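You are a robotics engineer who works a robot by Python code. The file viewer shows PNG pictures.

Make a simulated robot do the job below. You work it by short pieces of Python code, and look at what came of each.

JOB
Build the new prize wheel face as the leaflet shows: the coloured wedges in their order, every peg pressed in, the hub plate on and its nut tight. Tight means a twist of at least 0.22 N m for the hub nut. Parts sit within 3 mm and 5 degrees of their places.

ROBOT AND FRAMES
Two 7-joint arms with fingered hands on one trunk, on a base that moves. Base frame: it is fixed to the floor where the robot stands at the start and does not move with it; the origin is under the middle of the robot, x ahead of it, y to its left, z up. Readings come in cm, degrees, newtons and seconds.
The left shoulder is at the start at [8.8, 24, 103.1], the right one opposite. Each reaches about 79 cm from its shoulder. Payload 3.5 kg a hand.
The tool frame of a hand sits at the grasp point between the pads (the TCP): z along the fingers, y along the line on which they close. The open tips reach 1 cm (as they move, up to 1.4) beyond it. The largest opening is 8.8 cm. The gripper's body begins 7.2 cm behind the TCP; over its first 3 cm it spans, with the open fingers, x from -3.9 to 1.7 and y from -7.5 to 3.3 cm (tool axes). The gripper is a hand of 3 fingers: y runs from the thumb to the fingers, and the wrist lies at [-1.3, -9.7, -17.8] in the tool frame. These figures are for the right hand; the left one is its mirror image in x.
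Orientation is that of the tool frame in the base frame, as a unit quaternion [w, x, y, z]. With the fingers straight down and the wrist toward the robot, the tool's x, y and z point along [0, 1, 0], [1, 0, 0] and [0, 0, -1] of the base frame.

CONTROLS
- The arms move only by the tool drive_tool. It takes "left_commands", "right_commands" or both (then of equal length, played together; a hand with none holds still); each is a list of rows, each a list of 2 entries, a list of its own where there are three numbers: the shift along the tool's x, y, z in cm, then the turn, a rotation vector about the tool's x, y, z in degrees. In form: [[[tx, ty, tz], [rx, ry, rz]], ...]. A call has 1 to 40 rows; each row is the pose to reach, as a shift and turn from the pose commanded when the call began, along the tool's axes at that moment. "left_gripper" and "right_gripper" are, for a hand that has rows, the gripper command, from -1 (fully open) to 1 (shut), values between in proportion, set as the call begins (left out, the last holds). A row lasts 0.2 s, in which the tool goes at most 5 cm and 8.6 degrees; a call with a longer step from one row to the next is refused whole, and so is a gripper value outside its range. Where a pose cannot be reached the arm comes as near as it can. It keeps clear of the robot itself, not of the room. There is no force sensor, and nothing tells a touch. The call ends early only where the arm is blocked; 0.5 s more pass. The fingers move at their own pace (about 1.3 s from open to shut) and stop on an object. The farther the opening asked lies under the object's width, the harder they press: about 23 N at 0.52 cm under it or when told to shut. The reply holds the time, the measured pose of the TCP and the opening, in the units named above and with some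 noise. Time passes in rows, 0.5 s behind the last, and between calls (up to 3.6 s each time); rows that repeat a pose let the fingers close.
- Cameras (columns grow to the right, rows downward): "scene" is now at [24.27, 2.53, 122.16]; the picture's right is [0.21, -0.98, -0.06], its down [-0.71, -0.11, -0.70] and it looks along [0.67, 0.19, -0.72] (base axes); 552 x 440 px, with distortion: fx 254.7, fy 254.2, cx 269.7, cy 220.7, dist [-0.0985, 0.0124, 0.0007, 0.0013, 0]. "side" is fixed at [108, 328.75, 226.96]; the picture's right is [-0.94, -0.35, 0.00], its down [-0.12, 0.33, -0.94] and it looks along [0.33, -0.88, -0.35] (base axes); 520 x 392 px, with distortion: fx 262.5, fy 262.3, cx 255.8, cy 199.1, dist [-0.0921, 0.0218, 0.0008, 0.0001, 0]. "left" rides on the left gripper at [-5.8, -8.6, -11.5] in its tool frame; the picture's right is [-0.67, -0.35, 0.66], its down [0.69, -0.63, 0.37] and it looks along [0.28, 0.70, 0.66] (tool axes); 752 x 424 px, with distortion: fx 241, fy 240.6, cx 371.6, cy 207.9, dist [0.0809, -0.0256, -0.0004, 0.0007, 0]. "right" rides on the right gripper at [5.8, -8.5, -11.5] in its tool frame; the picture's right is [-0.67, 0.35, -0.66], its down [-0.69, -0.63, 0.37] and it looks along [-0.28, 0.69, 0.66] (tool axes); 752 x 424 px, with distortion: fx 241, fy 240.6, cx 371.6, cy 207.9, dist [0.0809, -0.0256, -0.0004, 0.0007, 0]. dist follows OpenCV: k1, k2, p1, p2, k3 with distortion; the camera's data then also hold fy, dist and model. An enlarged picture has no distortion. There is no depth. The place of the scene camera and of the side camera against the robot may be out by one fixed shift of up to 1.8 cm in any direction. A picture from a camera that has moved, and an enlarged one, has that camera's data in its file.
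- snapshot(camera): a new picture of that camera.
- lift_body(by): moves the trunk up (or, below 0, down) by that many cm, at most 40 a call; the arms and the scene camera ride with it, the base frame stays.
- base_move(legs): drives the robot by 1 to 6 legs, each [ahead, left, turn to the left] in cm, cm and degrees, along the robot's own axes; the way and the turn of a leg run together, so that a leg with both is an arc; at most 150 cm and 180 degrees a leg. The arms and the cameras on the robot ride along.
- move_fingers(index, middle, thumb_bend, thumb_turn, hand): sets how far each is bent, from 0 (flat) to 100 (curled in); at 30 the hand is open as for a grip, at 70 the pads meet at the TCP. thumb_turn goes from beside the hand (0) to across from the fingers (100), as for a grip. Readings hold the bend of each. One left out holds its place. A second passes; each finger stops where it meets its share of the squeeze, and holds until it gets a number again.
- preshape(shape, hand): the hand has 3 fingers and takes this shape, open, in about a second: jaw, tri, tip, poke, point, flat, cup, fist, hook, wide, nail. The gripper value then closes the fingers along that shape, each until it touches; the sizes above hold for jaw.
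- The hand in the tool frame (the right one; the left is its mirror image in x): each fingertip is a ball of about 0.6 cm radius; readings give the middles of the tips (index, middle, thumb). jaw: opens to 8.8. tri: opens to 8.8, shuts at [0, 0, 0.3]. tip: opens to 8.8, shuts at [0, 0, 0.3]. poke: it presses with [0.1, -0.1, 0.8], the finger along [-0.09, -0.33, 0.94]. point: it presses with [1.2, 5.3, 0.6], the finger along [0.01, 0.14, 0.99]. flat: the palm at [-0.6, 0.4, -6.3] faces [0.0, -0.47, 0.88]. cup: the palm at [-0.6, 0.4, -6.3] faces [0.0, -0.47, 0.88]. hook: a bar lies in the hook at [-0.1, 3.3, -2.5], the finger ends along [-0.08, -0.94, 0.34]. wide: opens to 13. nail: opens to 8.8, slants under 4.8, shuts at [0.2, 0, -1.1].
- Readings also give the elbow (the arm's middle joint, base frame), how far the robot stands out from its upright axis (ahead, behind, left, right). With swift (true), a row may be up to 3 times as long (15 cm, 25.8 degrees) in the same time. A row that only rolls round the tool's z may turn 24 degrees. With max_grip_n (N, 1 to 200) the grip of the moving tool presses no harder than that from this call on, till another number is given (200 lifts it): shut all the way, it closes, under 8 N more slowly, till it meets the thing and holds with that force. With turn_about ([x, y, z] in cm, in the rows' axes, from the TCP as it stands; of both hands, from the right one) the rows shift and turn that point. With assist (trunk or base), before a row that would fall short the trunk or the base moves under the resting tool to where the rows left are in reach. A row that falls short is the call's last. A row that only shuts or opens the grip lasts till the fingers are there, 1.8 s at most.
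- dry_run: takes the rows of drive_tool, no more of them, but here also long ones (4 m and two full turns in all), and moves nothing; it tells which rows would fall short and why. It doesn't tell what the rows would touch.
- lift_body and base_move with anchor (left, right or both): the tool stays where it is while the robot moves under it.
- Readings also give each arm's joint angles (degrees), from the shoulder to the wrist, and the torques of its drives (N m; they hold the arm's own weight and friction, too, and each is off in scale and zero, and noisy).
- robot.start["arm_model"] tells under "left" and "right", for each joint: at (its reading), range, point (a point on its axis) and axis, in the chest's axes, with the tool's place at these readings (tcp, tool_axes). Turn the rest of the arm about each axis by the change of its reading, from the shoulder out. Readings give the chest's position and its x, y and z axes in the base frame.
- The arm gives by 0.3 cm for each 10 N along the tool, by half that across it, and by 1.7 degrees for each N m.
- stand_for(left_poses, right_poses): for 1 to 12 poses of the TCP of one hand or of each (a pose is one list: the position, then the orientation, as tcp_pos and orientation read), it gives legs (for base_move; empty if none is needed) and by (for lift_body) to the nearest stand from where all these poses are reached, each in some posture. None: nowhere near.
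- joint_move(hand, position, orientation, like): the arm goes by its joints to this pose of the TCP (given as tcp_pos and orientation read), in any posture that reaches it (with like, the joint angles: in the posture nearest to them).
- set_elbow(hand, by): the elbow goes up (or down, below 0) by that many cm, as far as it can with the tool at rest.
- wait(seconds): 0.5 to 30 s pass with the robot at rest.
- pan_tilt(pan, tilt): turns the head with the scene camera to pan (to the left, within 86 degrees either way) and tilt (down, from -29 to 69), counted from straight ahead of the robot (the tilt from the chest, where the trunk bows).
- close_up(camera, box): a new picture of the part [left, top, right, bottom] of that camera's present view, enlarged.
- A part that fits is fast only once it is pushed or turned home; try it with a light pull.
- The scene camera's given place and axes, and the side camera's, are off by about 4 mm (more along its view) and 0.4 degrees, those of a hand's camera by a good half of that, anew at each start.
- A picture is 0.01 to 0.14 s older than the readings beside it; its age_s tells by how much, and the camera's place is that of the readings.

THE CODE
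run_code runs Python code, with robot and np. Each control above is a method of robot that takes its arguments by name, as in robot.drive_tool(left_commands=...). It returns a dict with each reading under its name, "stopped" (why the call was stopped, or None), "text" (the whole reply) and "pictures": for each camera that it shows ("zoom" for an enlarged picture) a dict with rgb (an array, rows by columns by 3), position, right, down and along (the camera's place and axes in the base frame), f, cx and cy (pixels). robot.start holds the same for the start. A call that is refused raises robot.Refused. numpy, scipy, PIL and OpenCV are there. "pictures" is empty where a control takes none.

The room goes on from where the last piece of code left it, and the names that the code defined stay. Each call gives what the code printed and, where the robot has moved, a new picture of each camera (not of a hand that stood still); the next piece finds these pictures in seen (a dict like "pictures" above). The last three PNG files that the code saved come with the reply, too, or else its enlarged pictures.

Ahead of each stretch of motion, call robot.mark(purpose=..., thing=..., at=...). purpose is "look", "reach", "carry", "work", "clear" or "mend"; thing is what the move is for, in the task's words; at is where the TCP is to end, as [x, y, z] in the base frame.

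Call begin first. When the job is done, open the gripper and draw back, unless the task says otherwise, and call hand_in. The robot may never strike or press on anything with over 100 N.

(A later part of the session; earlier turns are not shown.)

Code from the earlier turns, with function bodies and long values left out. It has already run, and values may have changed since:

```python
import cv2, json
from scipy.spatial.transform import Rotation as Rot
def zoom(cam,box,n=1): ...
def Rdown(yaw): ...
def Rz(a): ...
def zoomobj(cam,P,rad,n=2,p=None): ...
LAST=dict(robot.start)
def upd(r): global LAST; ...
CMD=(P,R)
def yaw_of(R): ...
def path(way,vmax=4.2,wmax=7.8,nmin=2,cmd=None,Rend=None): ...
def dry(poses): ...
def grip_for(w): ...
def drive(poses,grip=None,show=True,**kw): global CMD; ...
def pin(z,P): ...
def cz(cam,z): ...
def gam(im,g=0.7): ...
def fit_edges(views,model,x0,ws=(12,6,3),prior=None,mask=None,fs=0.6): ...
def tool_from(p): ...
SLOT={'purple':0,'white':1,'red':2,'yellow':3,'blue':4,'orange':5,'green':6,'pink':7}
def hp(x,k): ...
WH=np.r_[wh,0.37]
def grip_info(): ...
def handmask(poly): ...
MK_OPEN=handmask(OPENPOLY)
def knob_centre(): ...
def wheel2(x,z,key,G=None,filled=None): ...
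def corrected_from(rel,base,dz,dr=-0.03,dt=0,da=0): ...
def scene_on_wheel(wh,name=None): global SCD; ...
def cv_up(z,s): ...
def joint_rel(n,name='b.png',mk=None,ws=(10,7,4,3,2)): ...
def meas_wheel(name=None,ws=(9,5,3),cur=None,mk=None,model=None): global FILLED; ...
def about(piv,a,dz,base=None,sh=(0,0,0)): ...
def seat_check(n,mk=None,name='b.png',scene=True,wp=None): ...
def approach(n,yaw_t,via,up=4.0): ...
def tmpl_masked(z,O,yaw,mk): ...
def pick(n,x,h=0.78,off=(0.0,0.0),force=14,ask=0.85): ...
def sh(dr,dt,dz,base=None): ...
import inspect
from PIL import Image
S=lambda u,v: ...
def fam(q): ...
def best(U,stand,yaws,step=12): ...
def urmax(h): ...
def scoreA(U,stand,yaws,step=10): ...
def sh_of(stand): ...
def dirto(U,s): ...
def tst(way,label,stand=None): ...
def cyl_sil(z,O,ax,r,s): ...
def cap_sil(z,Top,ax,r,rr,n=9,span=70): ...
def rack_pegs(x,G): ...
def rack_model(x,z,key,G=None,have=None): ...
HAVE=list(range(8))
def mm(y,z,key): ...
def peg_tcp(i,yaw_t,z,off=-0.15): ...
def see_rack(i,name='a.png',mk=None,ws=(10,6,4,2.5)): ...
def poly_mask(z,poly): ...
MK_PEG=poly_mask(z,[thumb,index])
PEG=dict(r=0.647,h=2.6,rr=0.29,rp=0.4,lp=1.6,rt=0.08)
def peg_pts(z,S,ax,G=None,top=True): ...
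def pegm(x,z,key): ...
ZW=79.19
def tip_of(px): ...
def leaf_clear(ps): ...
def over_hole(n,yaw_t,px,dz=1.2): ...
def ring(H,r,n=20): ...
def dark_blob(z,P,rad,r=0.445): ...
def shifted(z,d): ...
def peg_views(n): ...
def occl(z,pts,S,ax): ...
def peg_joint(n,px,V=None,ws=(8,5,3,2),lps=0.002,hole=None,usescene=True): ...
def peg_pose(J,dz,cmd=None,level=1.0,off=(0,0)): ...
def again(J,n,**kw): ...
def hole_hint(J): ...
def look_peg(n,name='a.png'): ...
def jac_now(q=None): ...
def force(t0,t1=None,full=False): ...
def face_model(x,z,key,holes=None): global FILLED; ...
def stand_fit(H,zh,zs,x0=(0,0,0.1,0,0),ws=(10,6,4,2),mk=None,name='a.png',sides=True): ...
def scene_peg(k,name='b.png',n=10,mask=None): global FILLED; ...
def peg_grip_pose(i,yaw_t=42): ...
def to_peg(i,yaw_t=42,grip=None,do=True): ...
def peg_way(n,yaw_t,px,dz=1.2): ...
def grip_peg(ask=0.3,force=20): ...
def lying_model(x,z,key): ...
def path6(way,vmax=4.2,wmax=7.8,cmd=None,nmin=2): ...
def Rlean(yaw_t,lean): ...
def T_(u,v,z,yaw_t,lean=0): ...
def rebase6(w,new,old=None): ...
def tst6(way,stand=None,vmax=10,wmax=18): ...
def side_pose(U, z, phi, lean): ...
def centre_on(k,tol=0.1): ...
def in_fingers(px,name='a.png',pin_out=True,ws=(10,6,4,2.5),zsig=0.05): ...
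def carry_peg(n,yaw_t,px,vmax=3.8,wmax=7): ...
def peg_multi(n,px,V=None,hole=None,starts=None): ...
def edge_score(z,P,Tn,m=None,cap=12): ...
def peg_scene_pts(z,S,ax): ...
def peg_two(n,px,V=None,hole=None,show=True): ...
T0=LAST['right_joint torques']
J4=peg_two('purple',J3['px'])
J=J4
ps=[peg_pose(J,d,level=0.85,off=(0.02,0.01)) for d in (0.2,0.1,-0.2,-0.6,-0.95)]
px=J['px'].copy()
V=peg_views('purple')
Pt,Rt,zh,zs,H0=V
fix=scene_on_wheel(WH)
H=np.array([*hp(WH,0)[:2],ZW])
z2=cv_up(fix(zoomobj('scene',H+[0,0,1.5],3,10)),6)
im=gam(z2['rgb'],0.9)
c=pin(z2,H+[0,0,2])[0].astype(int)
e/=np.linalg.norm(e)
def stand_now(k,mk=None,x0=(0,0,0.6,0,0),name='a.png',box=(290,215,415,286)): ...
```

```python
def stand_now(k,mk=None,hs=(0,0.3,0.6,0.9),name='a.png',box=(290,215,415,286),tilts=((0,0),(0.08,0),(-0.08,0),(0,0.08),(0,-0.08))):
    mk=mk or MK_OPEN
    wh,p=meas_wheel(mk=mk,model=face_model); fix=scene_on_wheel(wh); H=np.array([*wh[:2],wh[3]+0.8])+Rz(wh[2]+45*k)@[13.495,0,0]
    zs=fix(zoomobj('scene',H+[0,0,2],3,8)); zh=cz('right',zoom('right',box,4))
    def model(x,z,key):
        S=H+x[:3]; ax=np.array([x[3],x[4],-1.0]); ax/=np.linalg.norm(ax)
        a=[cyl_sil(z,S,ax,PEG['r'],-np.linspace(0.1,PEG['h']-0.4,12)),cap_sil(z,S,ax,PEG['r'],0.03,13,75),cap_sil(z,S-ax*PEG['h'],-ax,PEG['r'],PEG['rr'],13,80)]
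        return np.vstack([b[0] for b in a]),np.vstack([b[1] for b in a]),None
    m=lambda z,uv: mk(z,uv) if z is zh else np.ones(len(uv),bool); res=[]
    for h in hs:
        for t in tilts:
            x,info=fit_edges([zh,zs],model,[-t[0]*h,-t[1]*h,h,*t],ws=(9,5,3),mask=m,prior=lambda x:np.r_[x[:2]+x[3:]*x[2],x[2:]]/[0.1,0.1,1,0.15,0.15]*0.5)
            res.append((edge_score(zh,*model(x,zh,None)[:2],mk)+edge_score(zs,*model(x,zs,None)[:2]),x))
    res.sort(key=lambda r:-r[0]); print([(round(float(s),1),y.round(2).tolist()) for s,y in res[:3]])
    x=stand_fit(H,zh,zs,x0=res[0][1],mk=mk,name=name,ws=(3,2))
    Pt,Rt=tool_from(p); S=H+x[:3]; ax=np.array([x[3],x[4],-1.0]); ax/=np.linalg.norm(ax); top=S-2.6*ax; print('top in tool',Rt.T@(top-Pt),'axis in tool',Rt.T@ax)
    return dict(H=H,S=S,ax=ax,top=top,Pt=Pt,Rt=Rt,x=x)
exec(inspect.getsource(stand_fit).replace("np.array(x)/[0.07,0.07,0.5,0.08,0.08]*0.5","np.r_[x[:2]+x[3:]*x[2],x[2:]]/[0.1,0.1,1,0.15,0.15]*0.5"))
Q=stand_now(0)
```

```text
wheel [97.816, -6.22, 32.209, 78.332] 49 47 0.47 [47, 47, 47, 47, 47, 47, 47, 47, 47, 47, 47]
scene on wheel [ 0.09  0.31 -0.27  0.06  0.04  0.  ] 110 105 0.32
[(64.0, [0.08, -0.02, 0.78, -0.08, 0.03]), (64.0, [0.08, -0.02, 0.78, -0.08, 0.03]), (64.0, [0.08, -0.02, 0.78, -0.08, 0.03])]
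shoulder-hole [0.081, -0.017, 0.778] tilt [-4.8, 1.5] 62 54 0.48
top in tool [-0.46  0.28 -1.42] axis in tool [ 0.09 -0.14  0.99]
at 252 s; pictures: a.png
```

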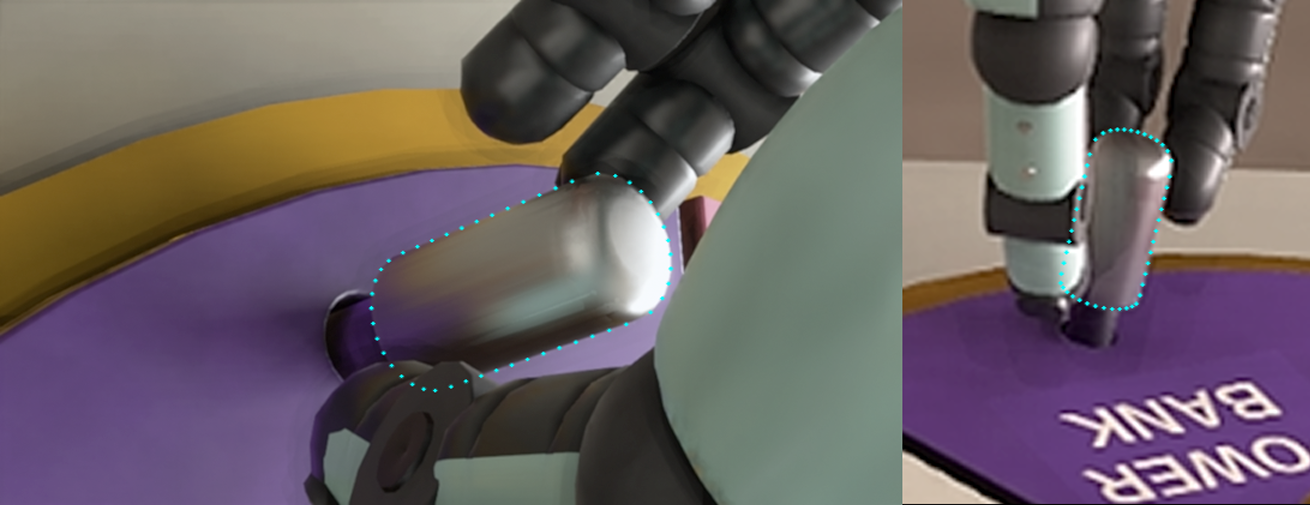

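```python
def fingers(i,m,t):
    r=upd(robot.move_fingers(index=float(i),middle=float(m),thumb_bend=float(t),hand='right')); grip_info(); knob_centre(); return r
R1=Rdown(yaw_of(CMD[1])); PG=np.array([-0.15,0.05,-0.85]); top=Q['H']+[0.02,0,Q['x'][2]+2.6]
Pn=CMD[0]+(top-R1@PG)-Q['Pt']; print(Pn-CMD[0],dry([(Pn,R1),(Pn-[0,0,2.2],R1)]))
ps=path6([(Pn,R1)],vmax=1,wmax=5)
drive(ps,show=False,max_grip_n=20); grip_info(); T0=LAST['right_joint torques']
Q=stand_now(0,hs=(0.75,))
```

```text
[-0.19 -0.13  0.63] every row is in reach
TEXT: ["right joints allow a turn about the tool's z of: [20.0, -20.0]"]
z 81.8 cmd 81.65 w 2.46 [[0.47, 1.96, 0.23], [-0.93, 1.89, 0.31], [0.0, -1.82, 0.25]] [58.0, 58.0, 59.0, 100.0]
wheel [97.702, -6.304, 32.208, 78.39] 29 29 0.26 [29, 29, 29, 29, 29, 29, 29, 29, 29, 29, 19]
scene on wheel [ 0.13  0.4  -0.28  0.02  0.09  0.  ] 113 110 0.23
[(58.0, [0.11, -0.06, 0.76, -0.08, 0.01]), (44.6, [0.09, -0.06, 0.39, -0.1, 0.05]), (42.3, [0.11, -0.03, 0.8, -0.03, 0.02])]
shoulder-hole [0.101, -0.048, 0.775] tilt [-4.7, 0.9] 66 60 0.52
top in tool [-0.12  0.36 -0.87] axis in tool [-0.01 -0.09  1.  ]
at 253 s; pictures: scene, right, side, a.png
```

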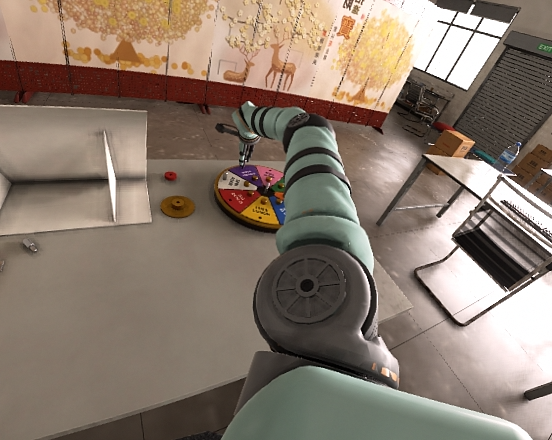

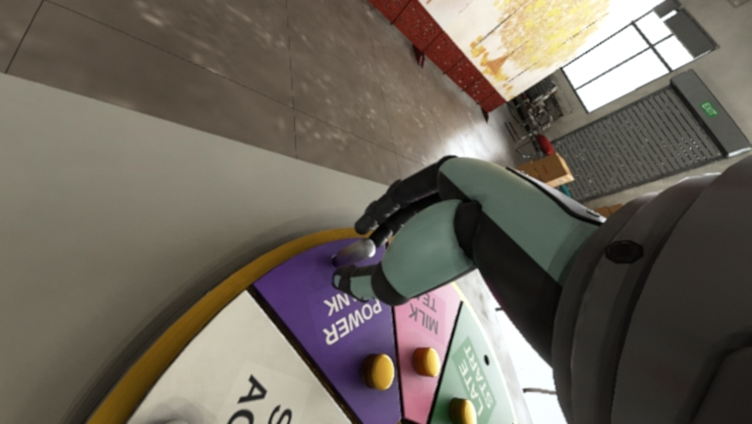

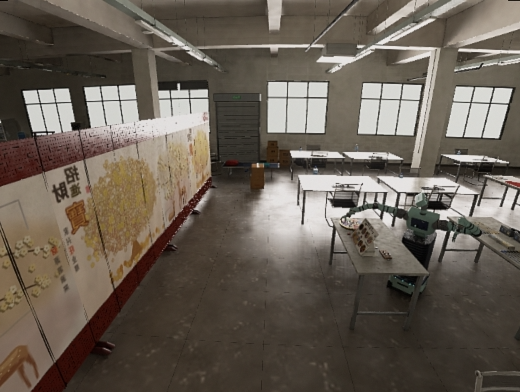

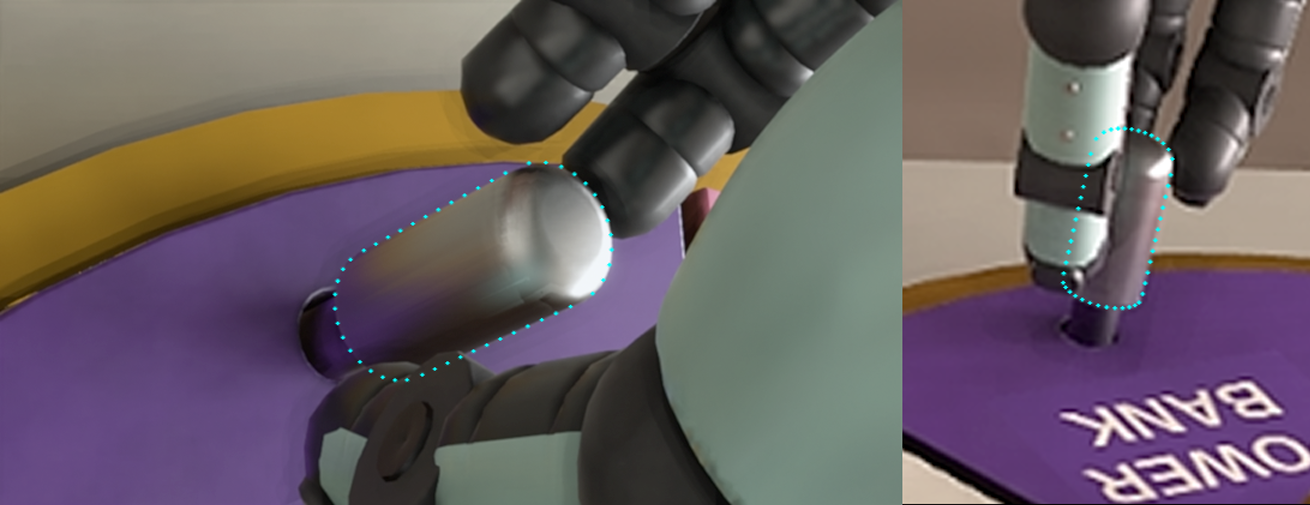

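```python
r=fingers(67.3,68.8,68.0); print([l for l in r['text'].split('\n') if not l.startswith(('left_','right_j','time_s','trunk travel','robot x','stands out','chest ','head pan'))])
PX=in_fingers([-0.15,0.05,1.73,0,-0.02],'b.png',pin_out=False); look_peg('purple')
```

```text
z 81.57 cmd 81.65 w 0.45 [[0.51, 0.78, 0.24], [-0.96, 0.68, 0.24], [0.04, -1.06, 0.26]] [68.0, 70.0, 67.0, 100.0]
   grip centre [-0.17 -0.03] r 1.06 angles [ 50. 138. -78.]
['right_tcp_pos: [109.34, 1.08, 81.57]', 'right_orientation: [0.002, 0.828, 0.56, 0.0]', 'right_grip_width: 0.45', 'right_shape: fingers', 'right_bend: [68.0, 70.0, 67.0, 100.0]', 'right_fingertips: [[0.51, 0.78, 0.24], [-0.96, 0.68, 0.24], [0.04, -1.06, 0.26]]', 'right_elbow: [72.87, -4.29, 107.87]']
peg in tool [-0.182, 0.024, 1.718, -0.022, 0.014] at tips [-0.15, 0.0, 0.3] 28 27 0.4
at 254 s; pictures: scene, right, side, b.png, a.png
```

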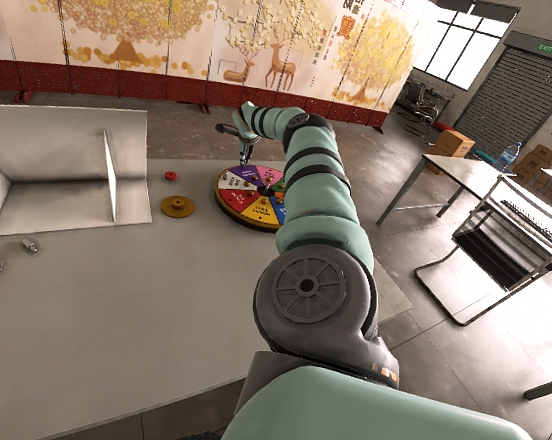

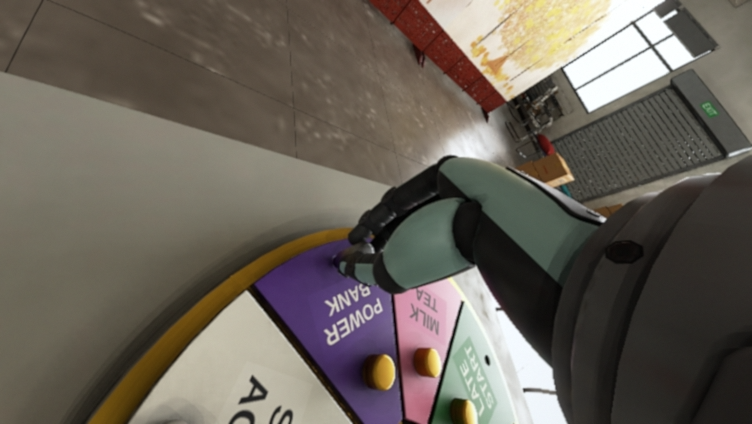

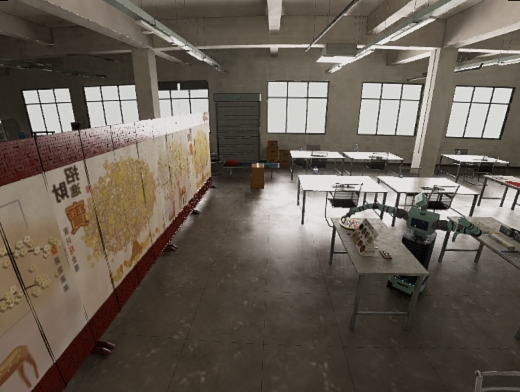

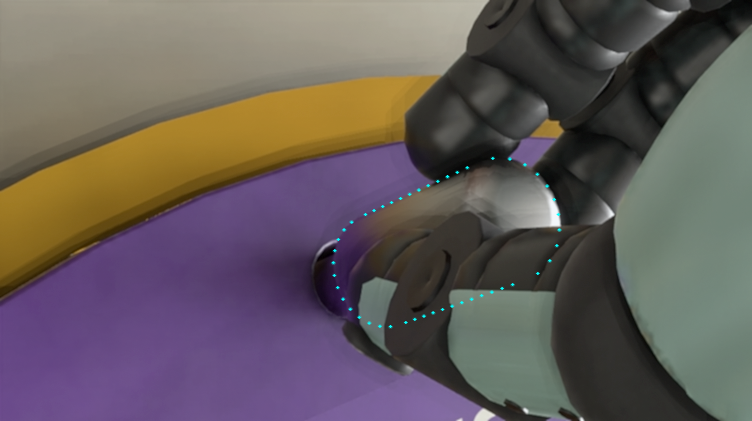

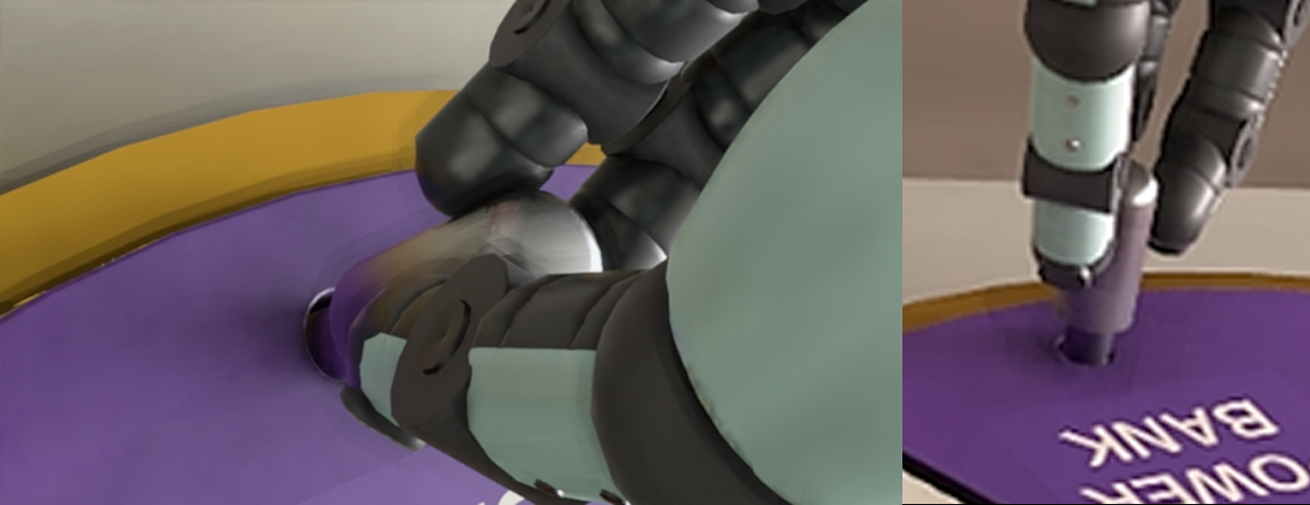

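```python
C0=CMD; P,R=C0
robot.mark(purpose='work',thing='peg',at=[float(v) for v in P-[0,0,0.8]])
r=drive([(P-[0,0,d],R) for d in (0.3,0.7,1.1,1.4)],show=False); grip_info(); print(force(T0)[0])
xb,zb=scene_peg(0,'c.png'); look_peg('purple')
```

```text
TEXT: ["right joints allow a turn about the tool's z of: [20.0, -20.0]"]
z 80.32 cmd 80.25 w 0.74 [[0.43, 1.04, 0.31], [-0.7, 1.04, 0.46], [-0.25, -1.14, 0.42]] [67.0, 65.0, 70.0, 100.0]
[-0.1  -0.07  0.8 ]
scene on wheel [ 0.08  0.39 -0.27  0.03  0.07  0.  ] 110 107 0.26
scene peg purple side 0.004 height 0.510 lean 0.2 31 29 0.4
at 256 s; pictures: scene, right, side, c.png, a.png
```

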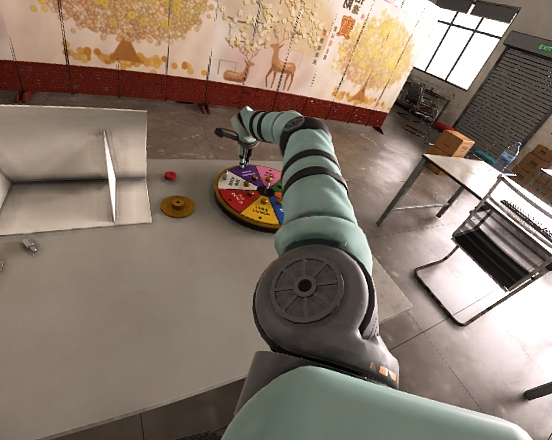

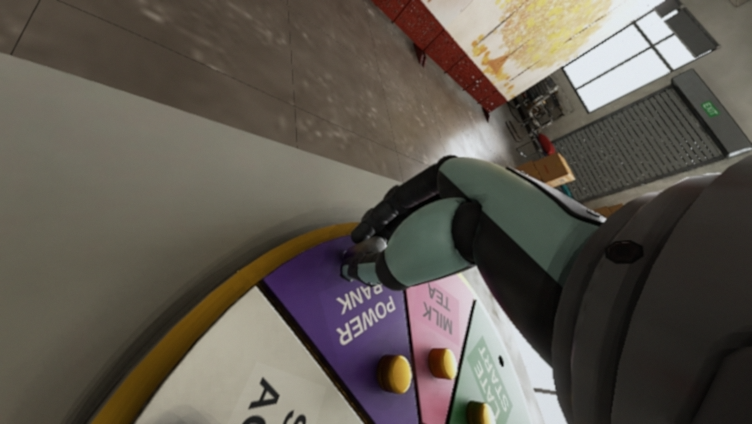

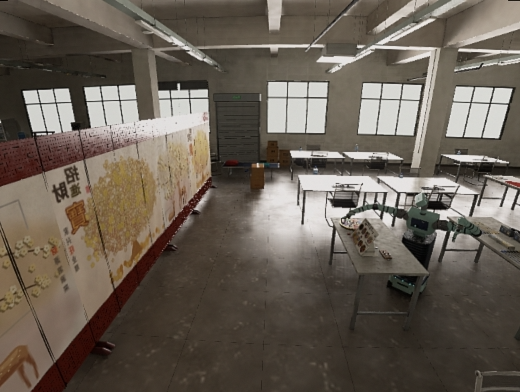

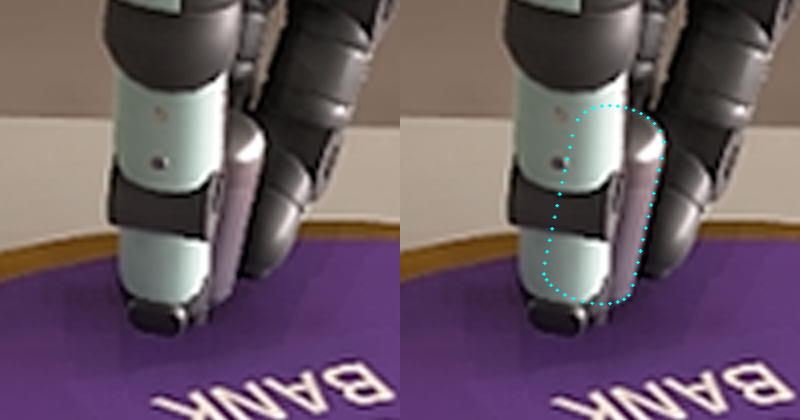

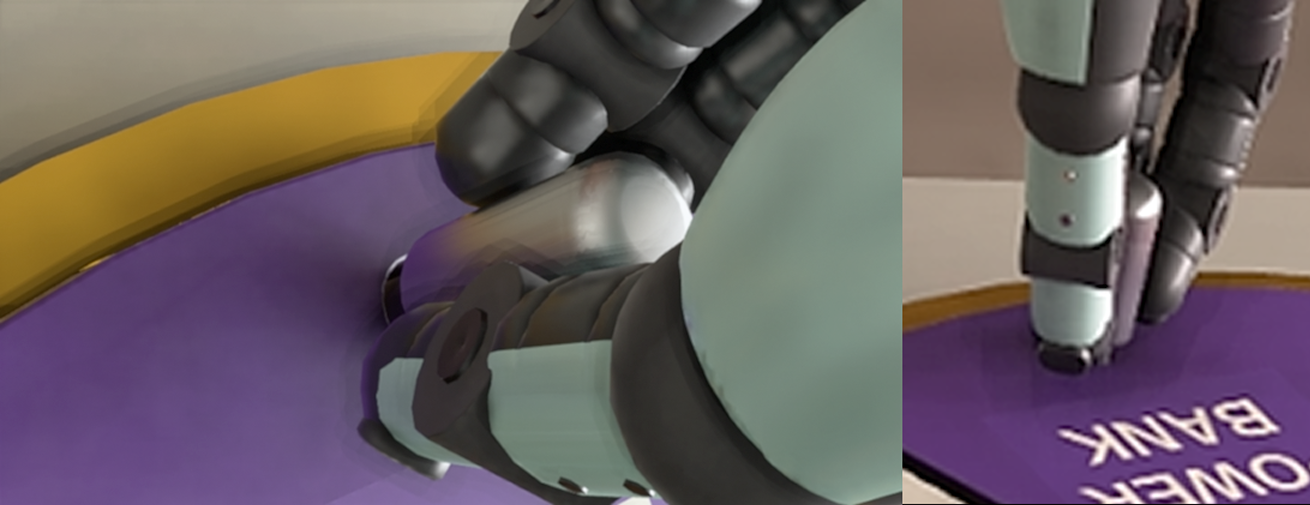

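```python
r=drive([CMD],grip=grip_for(2.3),show=False); grip_info()
Q=stand_now(0,hs=(0.3,0.55))
CUP=np.array([-0.2,0.03,0.73])
def over_top(Q,gap=0.5):
    R1=Rdown(yaw_of(CMD[1])); Pc=CMD[0]+(Q['top']-R1@CUP)-Q['Pt']
    robot.mark(purpose='work',thing='peg',at=[float(v) for v in Pc-[0,0,Q['x'][2]]])
    P,R=CMD; up=Pc[2]+gap-P[2]
    drive([(P+[0,0,0.55*up],R),(Pc+[0,0,gap],R1)],show=False)
    drive([CMD],grip=1.0,max_grip_n=24,show=False); grip_info()
over_top(Q); T1=LAST['right_joint torques']
Q=stand_now(0,mk=MK_PEG,hs=(Q['x'][2],),name='b.png')
```

```text
TEXT: ["right joints allow a turn about the tool's z of: [20.0, -20.0]"]
z 80.31 cmd 80.25 w 2.2 [[0.44, 1.8, 0.39], [-0.86, 1.78, 0.29], [-0.02, -1.89, 0.25]] [59.0, 59.0, 60.0, 100.0]
wheel [97.791, -6.154, 32.208, 78.364] 27 26 0.39 [26, 26, 26, 26, 26, 26, 26, 26, 26, 26, 12]
scene on wheel [ 0.06  0.25 -0.27  0.03  0.07 -0.  ] 111 106 0.26
[(62.7, [0.01, -0.01, 0.5, -0.01, -0.01]), (62.7, [0.01, -0.01, 0.5, -0.01, -0.01]), (62.7, [0.01, -0.01, 0.49, -0.01, -0.01])]
shoulder-hole [0.007, -0.016, 0.492] tilt [-0.5, -0.5] 60 54 0.54
top in tool [-0.11  0.07 -1.99] axis in tool [-0.01 -0.01  1.  ]
TEXT: ["right joints allow a turn about the tool's z of: [20.0, -20.0]"]
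TEXT: ["right joints allow a turn about the tool's z of: [20.0, -20.0]"]
z 83.41 cmd 83.47 w 0.01 [[0.57, 0.48, 0.43], [-0.91, 0.32, 0.47], [-0.01, -0.41, 0.34]] [68.0, 71.0, 70.0, 100.0]
wheel [97.726, -6.258, 32.209, 78.495] 81 70 0.55 [70, 70, 70, 70, 70, 70, 70, 70, 70, 70, 70]
scene on wheel [ 0.14  0.38 -0.52  0.53  0.35  0.  ] 106 93 0.46
[(59.6, [-0.05, 0.06, 0.54, -0.04, 0.04]), (59.3, [-0.05, 0.06, 0.54, -0.04, 0.04]), (55.6, [0.0, -0.01, 0.43, -0.0, -0.0])]
shoulder-hole [-0.058, 0.064, 0.549] tilt [-2.3, 2.4] 81 69 0.63
top in tool [-0.33  0.05  1.11] axis in tool [ 0.03 -0.06  1.  ]
at 260 s; pictures: scene, right, side, a.png, b.png
```

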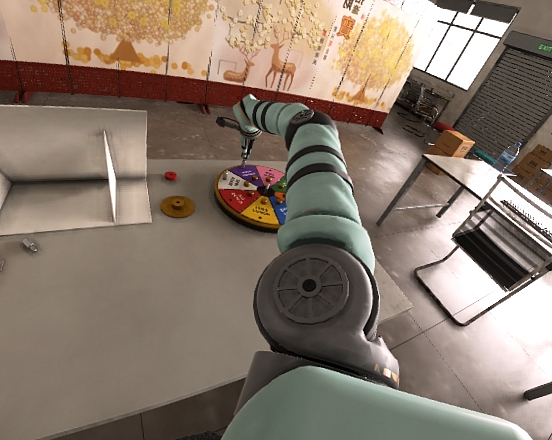

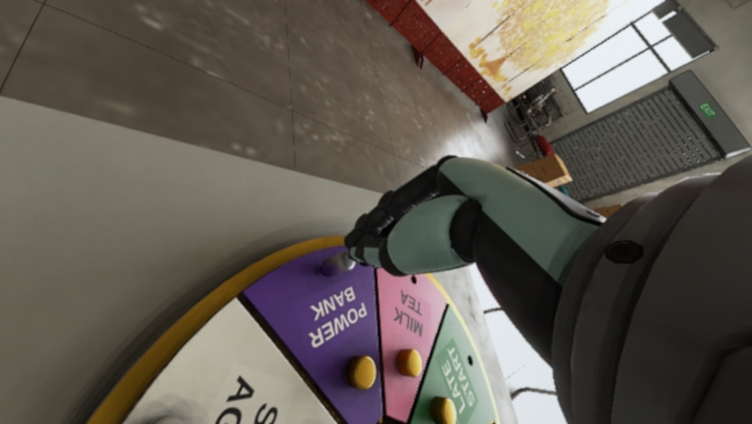

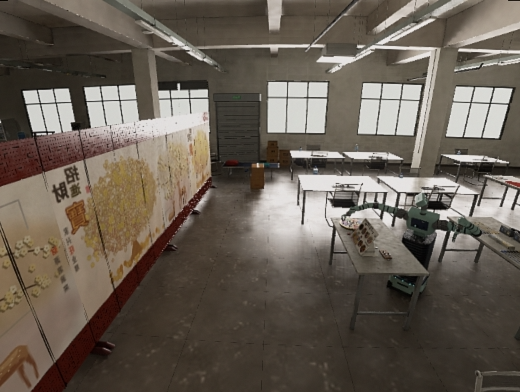

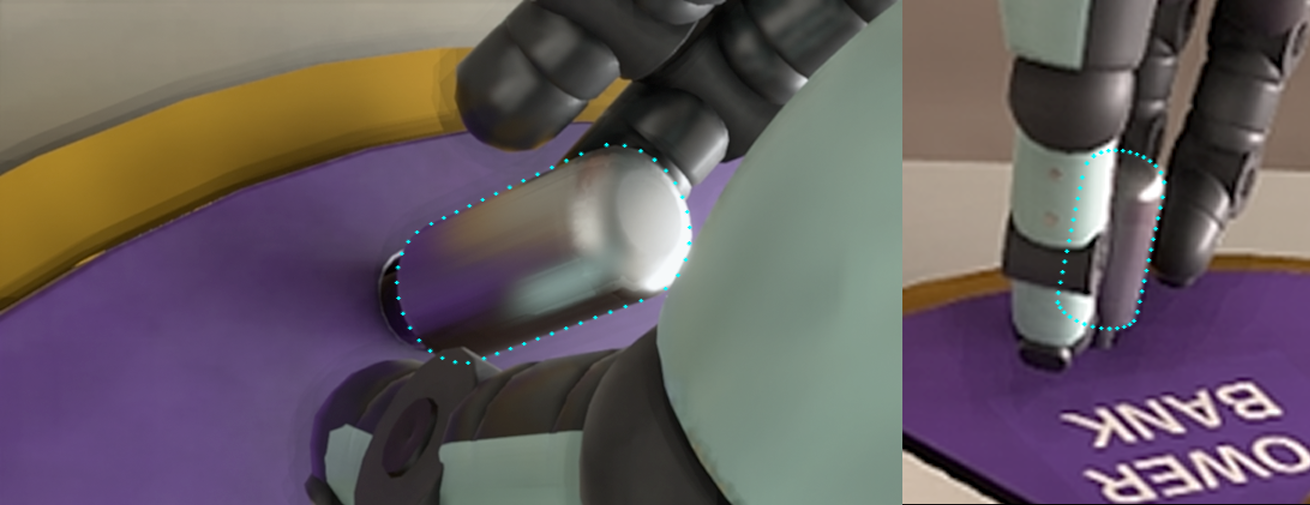

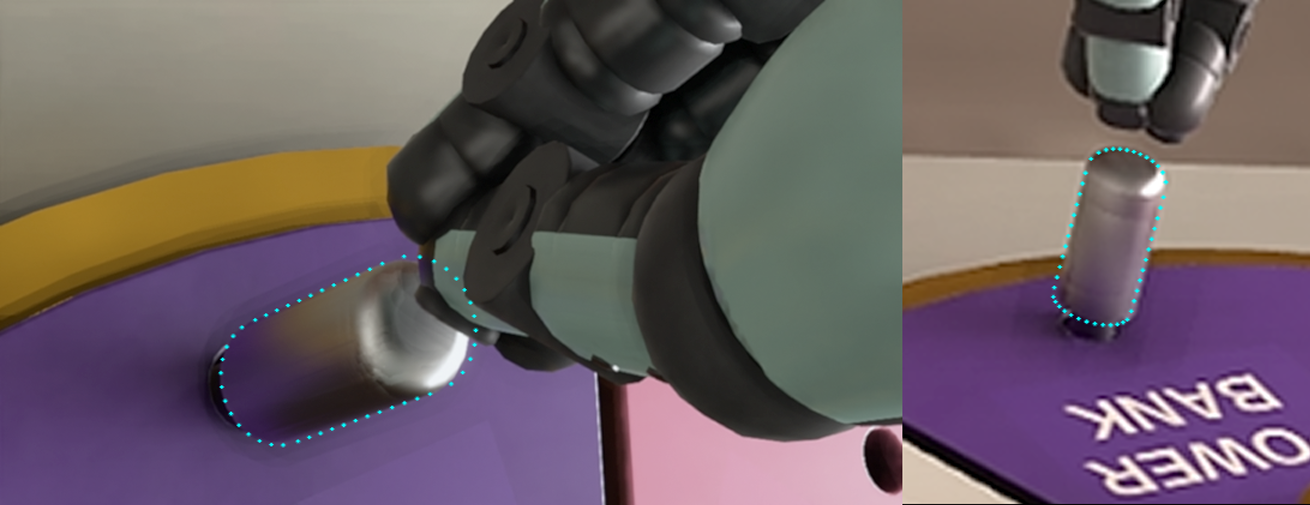

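```python
SCD=np.array([0.1,0.38,-0.3,0.04,0.06,0])
P,R=CMD
r=drive([(P-[0,0,d],R) for d in (0.45,0.9,1.35,1.8,2.15)],show=False); grip_info(); print(force(T1)[0])
xb,zb=scene_peg(0,'c.png'); look_peg('purple')
```

```text
TEXT: ["right joints allow a turn about the tool's z of: [20.0, -20.0]"]
z 82.22 cmd 81.32 w 0.01 [[0.53, 0.08, 0.16], [-1.1, 0.04, 0.08], [-0.16, 0.43, 0.0]] [72.0, 72.0, 70.0, 100.0]
[ 5.55  3.47 14.12]
scene on wheel [ 0.11  0.4  -0.43  0.55  0.31  0.  ] 109 96 0.45
scene peg purple side -0.033 height 0.039 lean 0.2 48 43 0.41
at 261 s; pictures: scene, right, side, c.png, a.png
```

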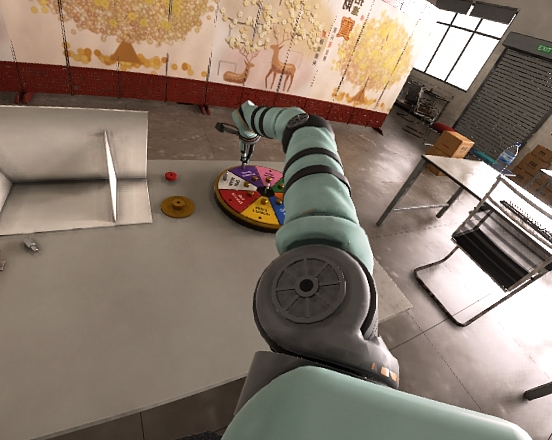

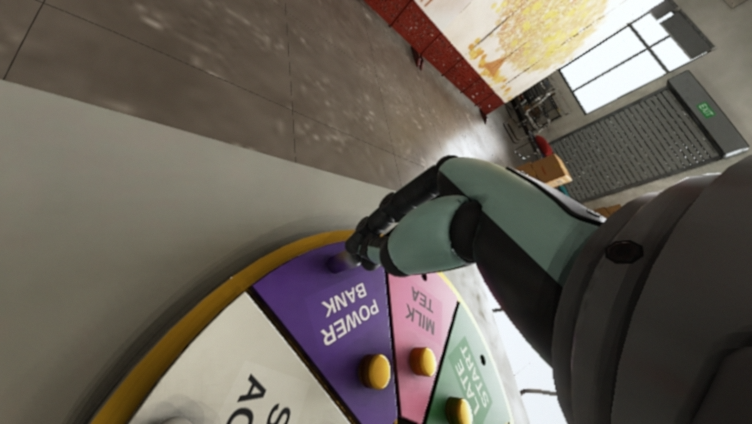

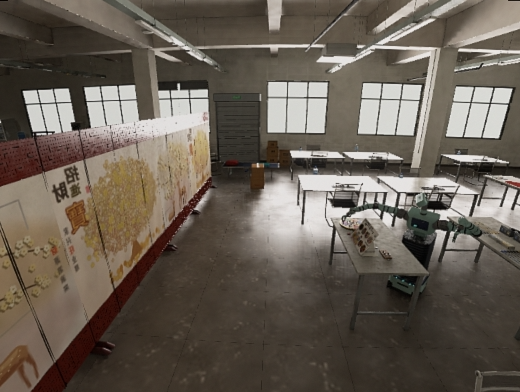

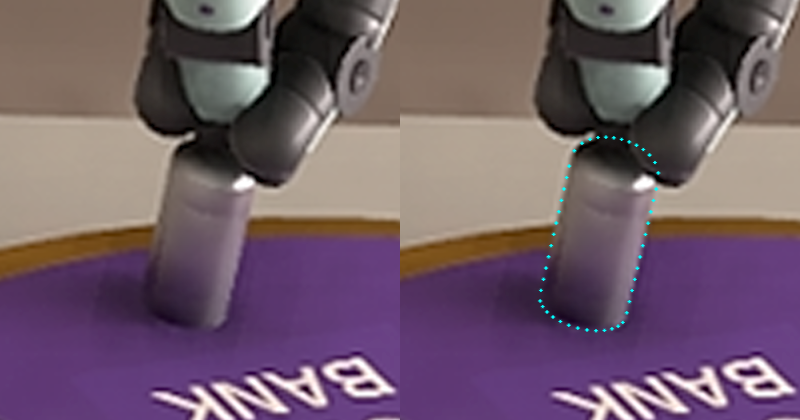

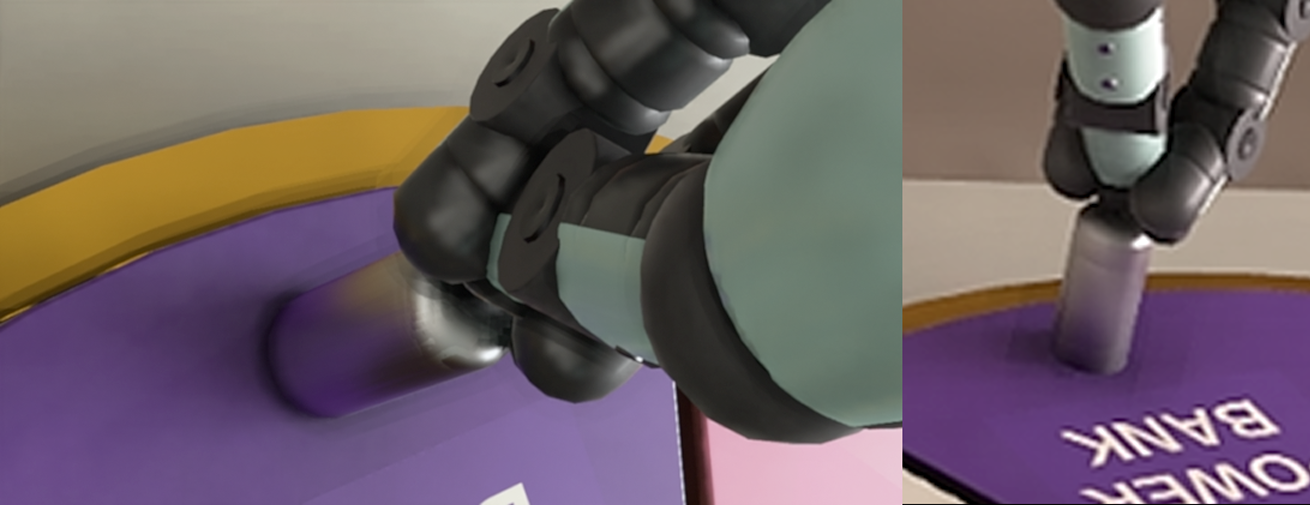

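```python
FILLED=list(range(8)); SCD=np.array([0.1,0.38,-0.3,0.04,0.06,0])
fix=scene_on_wheel(WH,name='a.png'); im=Image.open('a.png'); im.resize((im.width*2,im.height*2),Image.BICUBIC).save('a.png')
```

```text
scene on wheel [ 0.09  0.4  -0.41  0.53  0.35  0.  ] 111 97 0.47
at 261 s; pictures: a.png
```

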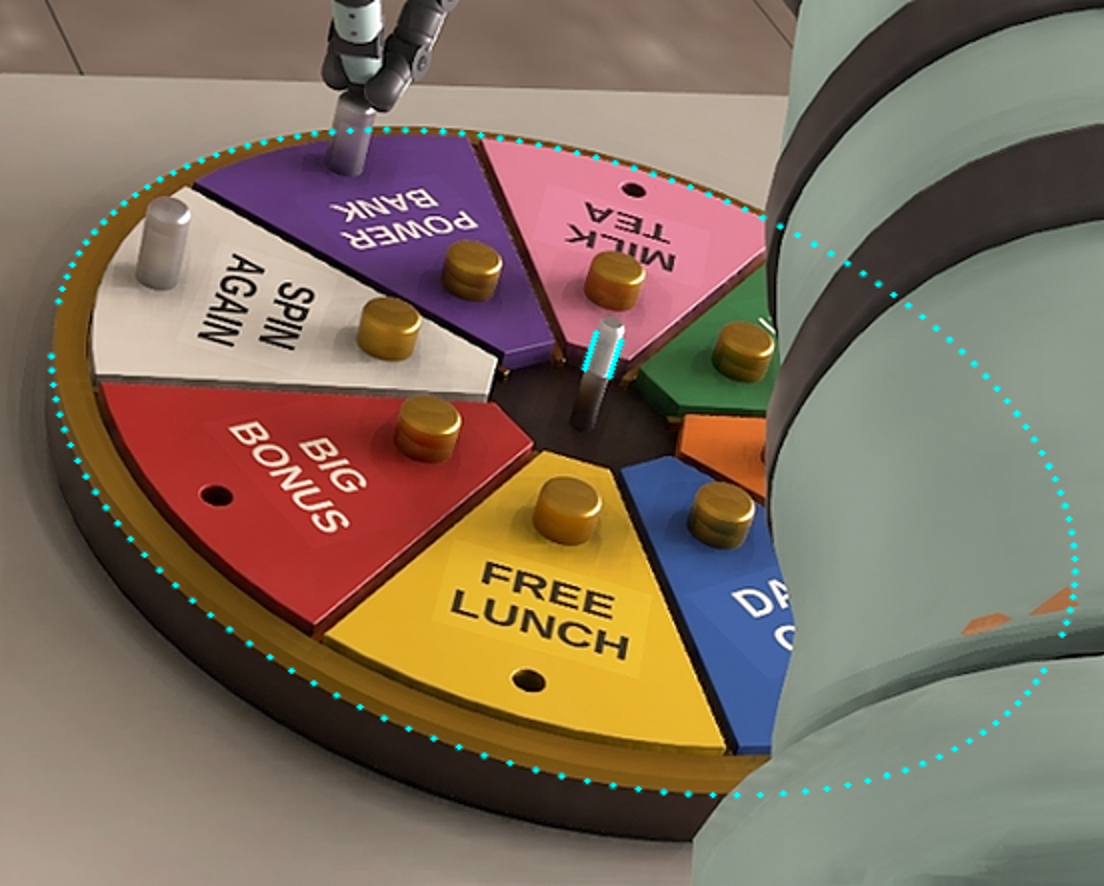

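```python
exec(inspect.getsource(scene_on_wheel).replace("prior=lambda d:d/[0.5,0.5,0.5,0.1,0.1,0.1]); SCD=d","prior=lambda d:(d-SCD)/[0.15,0.15,0.15,0.01,0.01,0.01])").replace("ws=(14,9,5,3,2)","ws=(6,4,2.5,2)"))
SCD=np.array([0.11,0.38,-0.31,0.04,0.06,0])
def lift_off(k):
    robot.mark(purpose='clear',thing='peg',at=[float(v) for v in CMD[0]+[0,0,2.4]])
    P,R=CMD; drive([(P+[0,0,d],R) for d in (1.1,2.4)],show=False)
    return scene_peg(k,'c.png')[0]
x=lift_off(0)
if abs(x[1])<0.07:
    PG=np.array([-0.15,0.05,-0.95])
    k=to_peg(5,grip=grip_for(2.7))
```

```text
TEXT: ["right joints allow a turn about the tool's z of: [20.0, -20.0]"]
scene on wheel [ 0.12  0.37 -0.32  0.04  0.06  0.  ] 113 110 0.27
scene peg purple side 0.004 height -0.014 lean -0.2 51 50 0.25
23 every row is in reach {'tcp': 4.3, 'cam': 6.0, 'wrist': 9.1, 'body': 2.6}
TEXT: ["right joints allow a turn about the tool's z of: [70.0, -20.0]"]
z 80.05 cmd 80.06 w 2.55 [[0.55, 1.89, 0.28], [-0.91, 1.96, 0.31], [-0.02, -1.97, 0.29]] [58.0, 58.0, 59.0, 100.0]
[93.7, 46.4, -76.9, 72.4, -142.1, 70.0, -139.1]
rack [60.99 58.99 17.04 78.34] 128 119 0.42 peg top in tool [-0.12  0.04 -0.9 ] tool tilt [ 0.11 -0.3  -0.  ]
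at 268 s; pictures: scene, right, side, c.png, a.png
```

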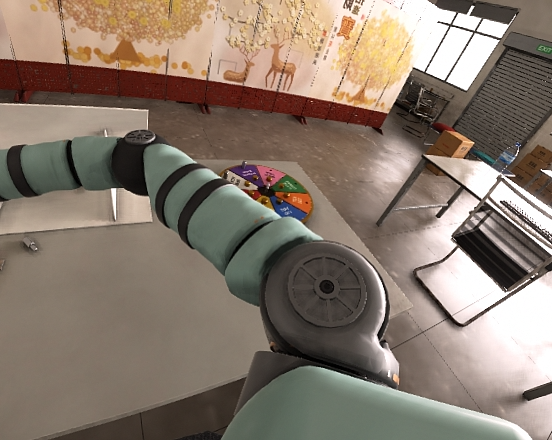

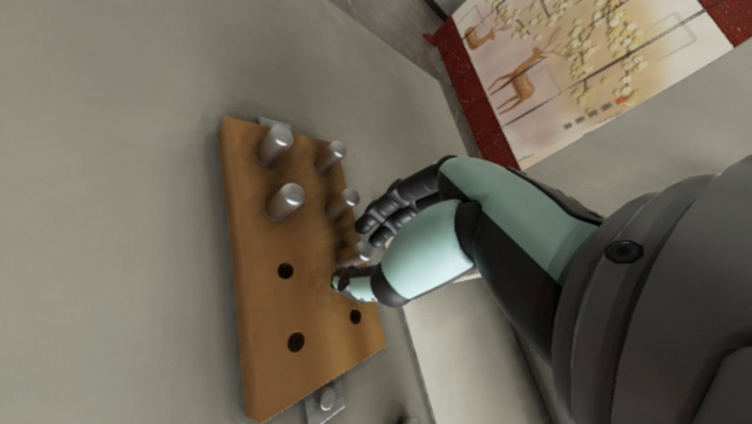

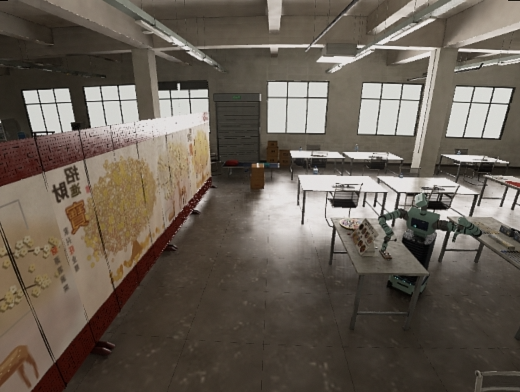

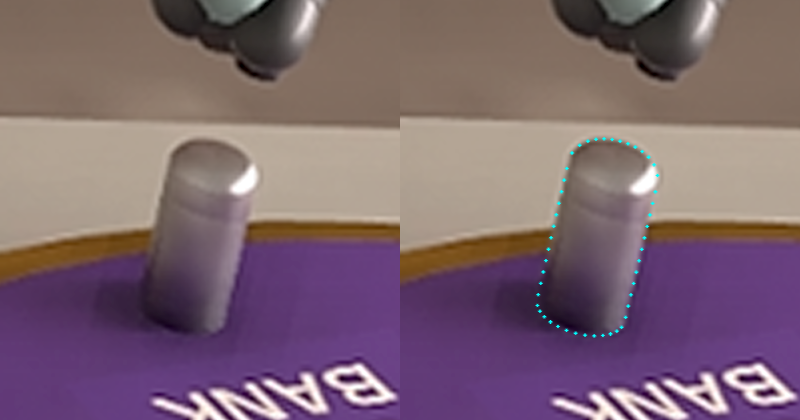

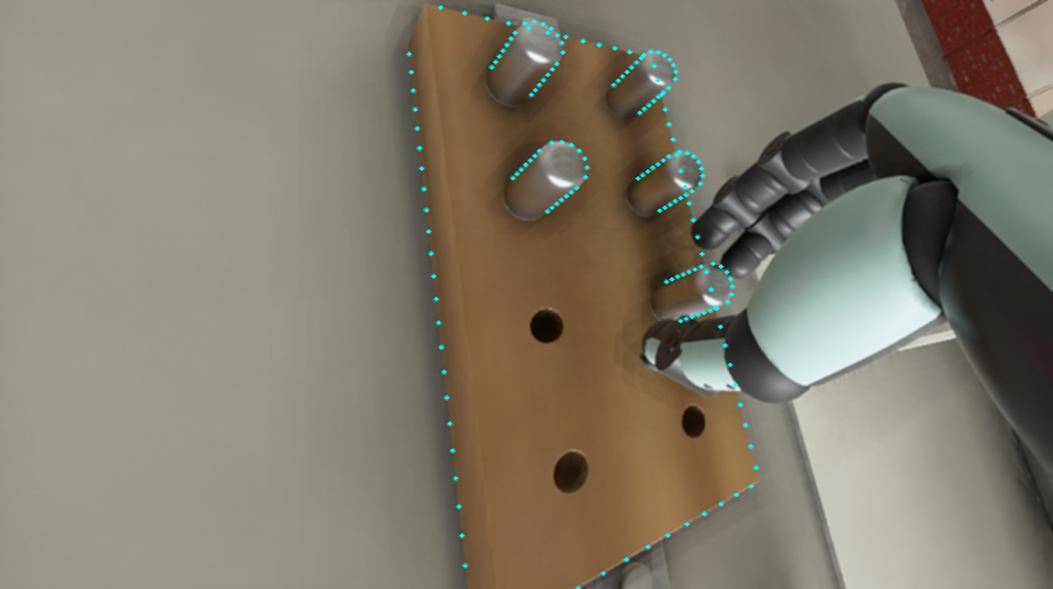

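```python
def grip_and_draw(i,n,k,ask=0.53,force=14):
    drive([CMD],grip=grip_for(ask),max_grip_n=force,show=False); grip_info(); knob_centre()
    px=in_fingers([k[0],k[1],k[2]+2.6,0,0],None,pin_out=False)
    Hk=hp(WH,SLOT[n]); robot.mark(purpose='carry',thing='peg',at=[float(Hk[0]),float(Hk[1]),81.3])
    P,R=CMD; drive([(P+[0,0,d],R) for d in (0.5,1.3,2.3,3.4)],show=False); grip_info(); knob_centre(); HAVE.remove(i)
    return in_fingers(px,'b.png')
PX=grip_and_draw(5,'pink',k)
```

```text
TEXT: ["right joints allow a turn about the tool's z of: [70.0, -20.0]"]
z 80.06 cmd 80.06 w 0.75 [[0.52, 0.79, 0.35], [-0.91, 0.93, 0.38], [-0.04, -0.78, 0.12]] [69.0, 68.0, 66.0, 100.0]
   grip centre [-0.26  0.18] r 0.99 angles [ 38. 131. -77.]
peg in tool [-0.193, 0.03, 1.719, 0.064, -0.06] at tips [-0.28, 0.12, 0.3] 28 25 0.51
TEXT: ["right joints allow a turn about the tool's z of: [70.0, -20.0]"]
z 83.43 cmd 83.46 w 0.75 [[0.52, 0.79, 0.35], [-1.01, 0.8, 0.3], [0.16, -0.94, 0.2]] [69.0, 68.0, 66.0, 100.0]
   grip centre [-0.25  0.05] r 1.07 angles [ 44. 135. -67.]
peg in tool [-0.188, -0.033, 1.625, 0.007, -0.07] at tips [-0.2, 0.06, 0.3] 50 49 0.43
at 271 s; pictures: scene, right, side, b.png
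```

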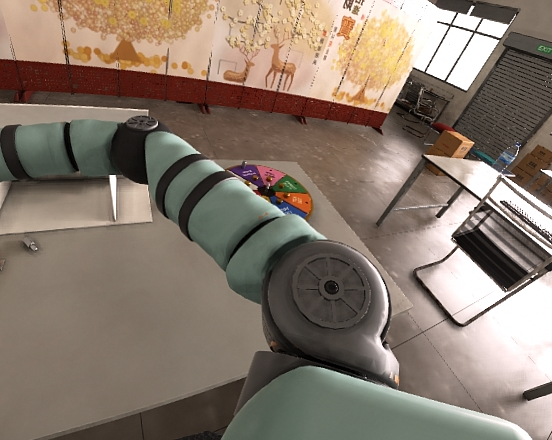

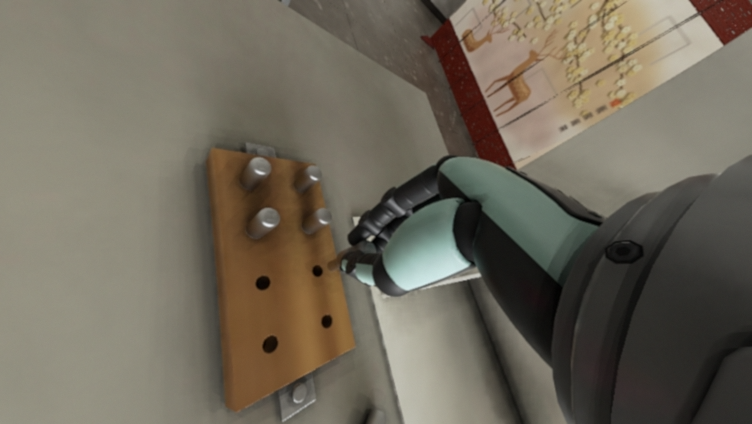

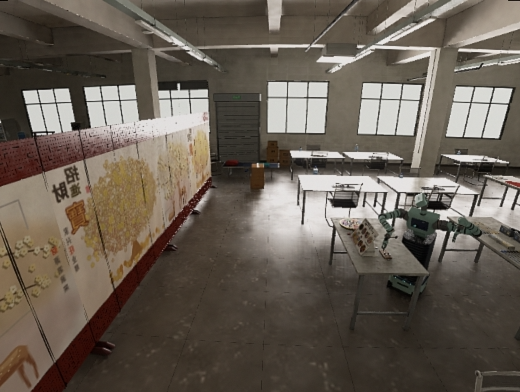

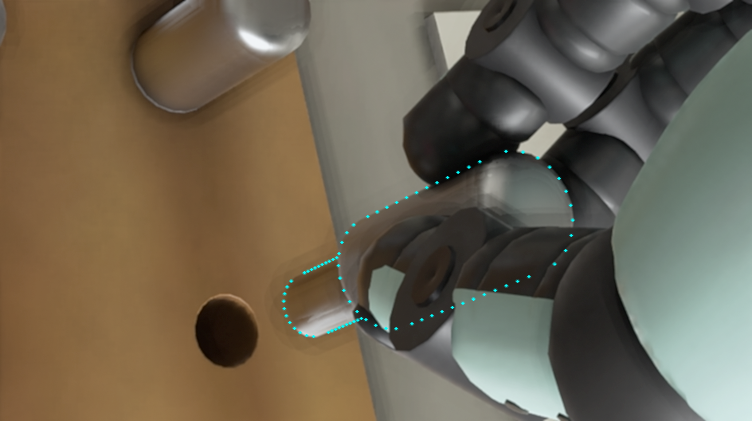

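```python
def carry_peg(n,yaw_t,px,vmax=4.0,wmax=7.5,dz=1.1):
    R0=Rdown(yaw_t+18); ax=R0@np.array([px[3],px[4],1.0]); ax/=np.linalg.norm(ax); Re=Rot.from_rotvec(np.cross(ax,[0,0,-1.0])).as_matrix()@R0
    w=peg_way(n,yaw_t,px,dz); H=np.array([*hp(WH,SLOT[n])[:2],ZW+dz])+HCOR; w[-1]=(*(H-Re@tip_of(px)),yaw_t+18)
    ps=path(w,vmax=vmax,wmax=wmax,Rend=Re); d=dry(ps+[(ps[-1][0]-[0,0,2.2],Re)]); print(len(ps),d,leaf_clear(ps))
    if not d.startswith('every row'): raise RuntimeError('not moved')
    drive(ps,show=False); grip_info(); print(LAST['right_joint angles'])
HCOR=np.array([0.12,-0.05,0])
carry_peg('pink',-39,PX)
J=peg_two('pink',PX)
```

```text
24 every row is in reach {'tcp': 4.5, 'cam': 6.9, 'wrist': 9.5, 'body': 2.8}
TEXT: ["right joints allow a turn about the tool's z of: [20.0, -10.0]"]
z 83.35 cmd 83.41 w 0.71 [[0.54, 0.66, 0.16], [-1.01, 0.92, 0.25], [0.16, -0.94, 0.2]] [70.0, 68.0, 67.0, 100.0]
[73.4, 101.0, -113.6, 38.5, -71.9, 40.4, -147.6]
hand only [(26.9, [-0.24, 0.05, 1.66, 0.03, -0.01]), (26.9, [-0.24, 0.05, 1.66, 0.03, -0.01]), (26.9, [-0.24, 0.05, 1.66, 0.03, -0.01])]
scene [(33.5, -0.1, 0.1), (33.2, -0.15, 0.1), (33.1, -0.0, 0.0)]
peg in tool [-0.251, 0.065, 1.687, 0.031, -0.014] lp 1.50 hole [110.99, -9.38, 79.14] scene d [-1.08, -0.21, 0.89] 124 118 0.4
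   tip-hole [0.236, -0.184, 1.194] in tool axes [-0.094, 0.375, -1.168] tilt deg [3.9, 0.1]
at 277 s; pictures: scene, right, side, a.png
```

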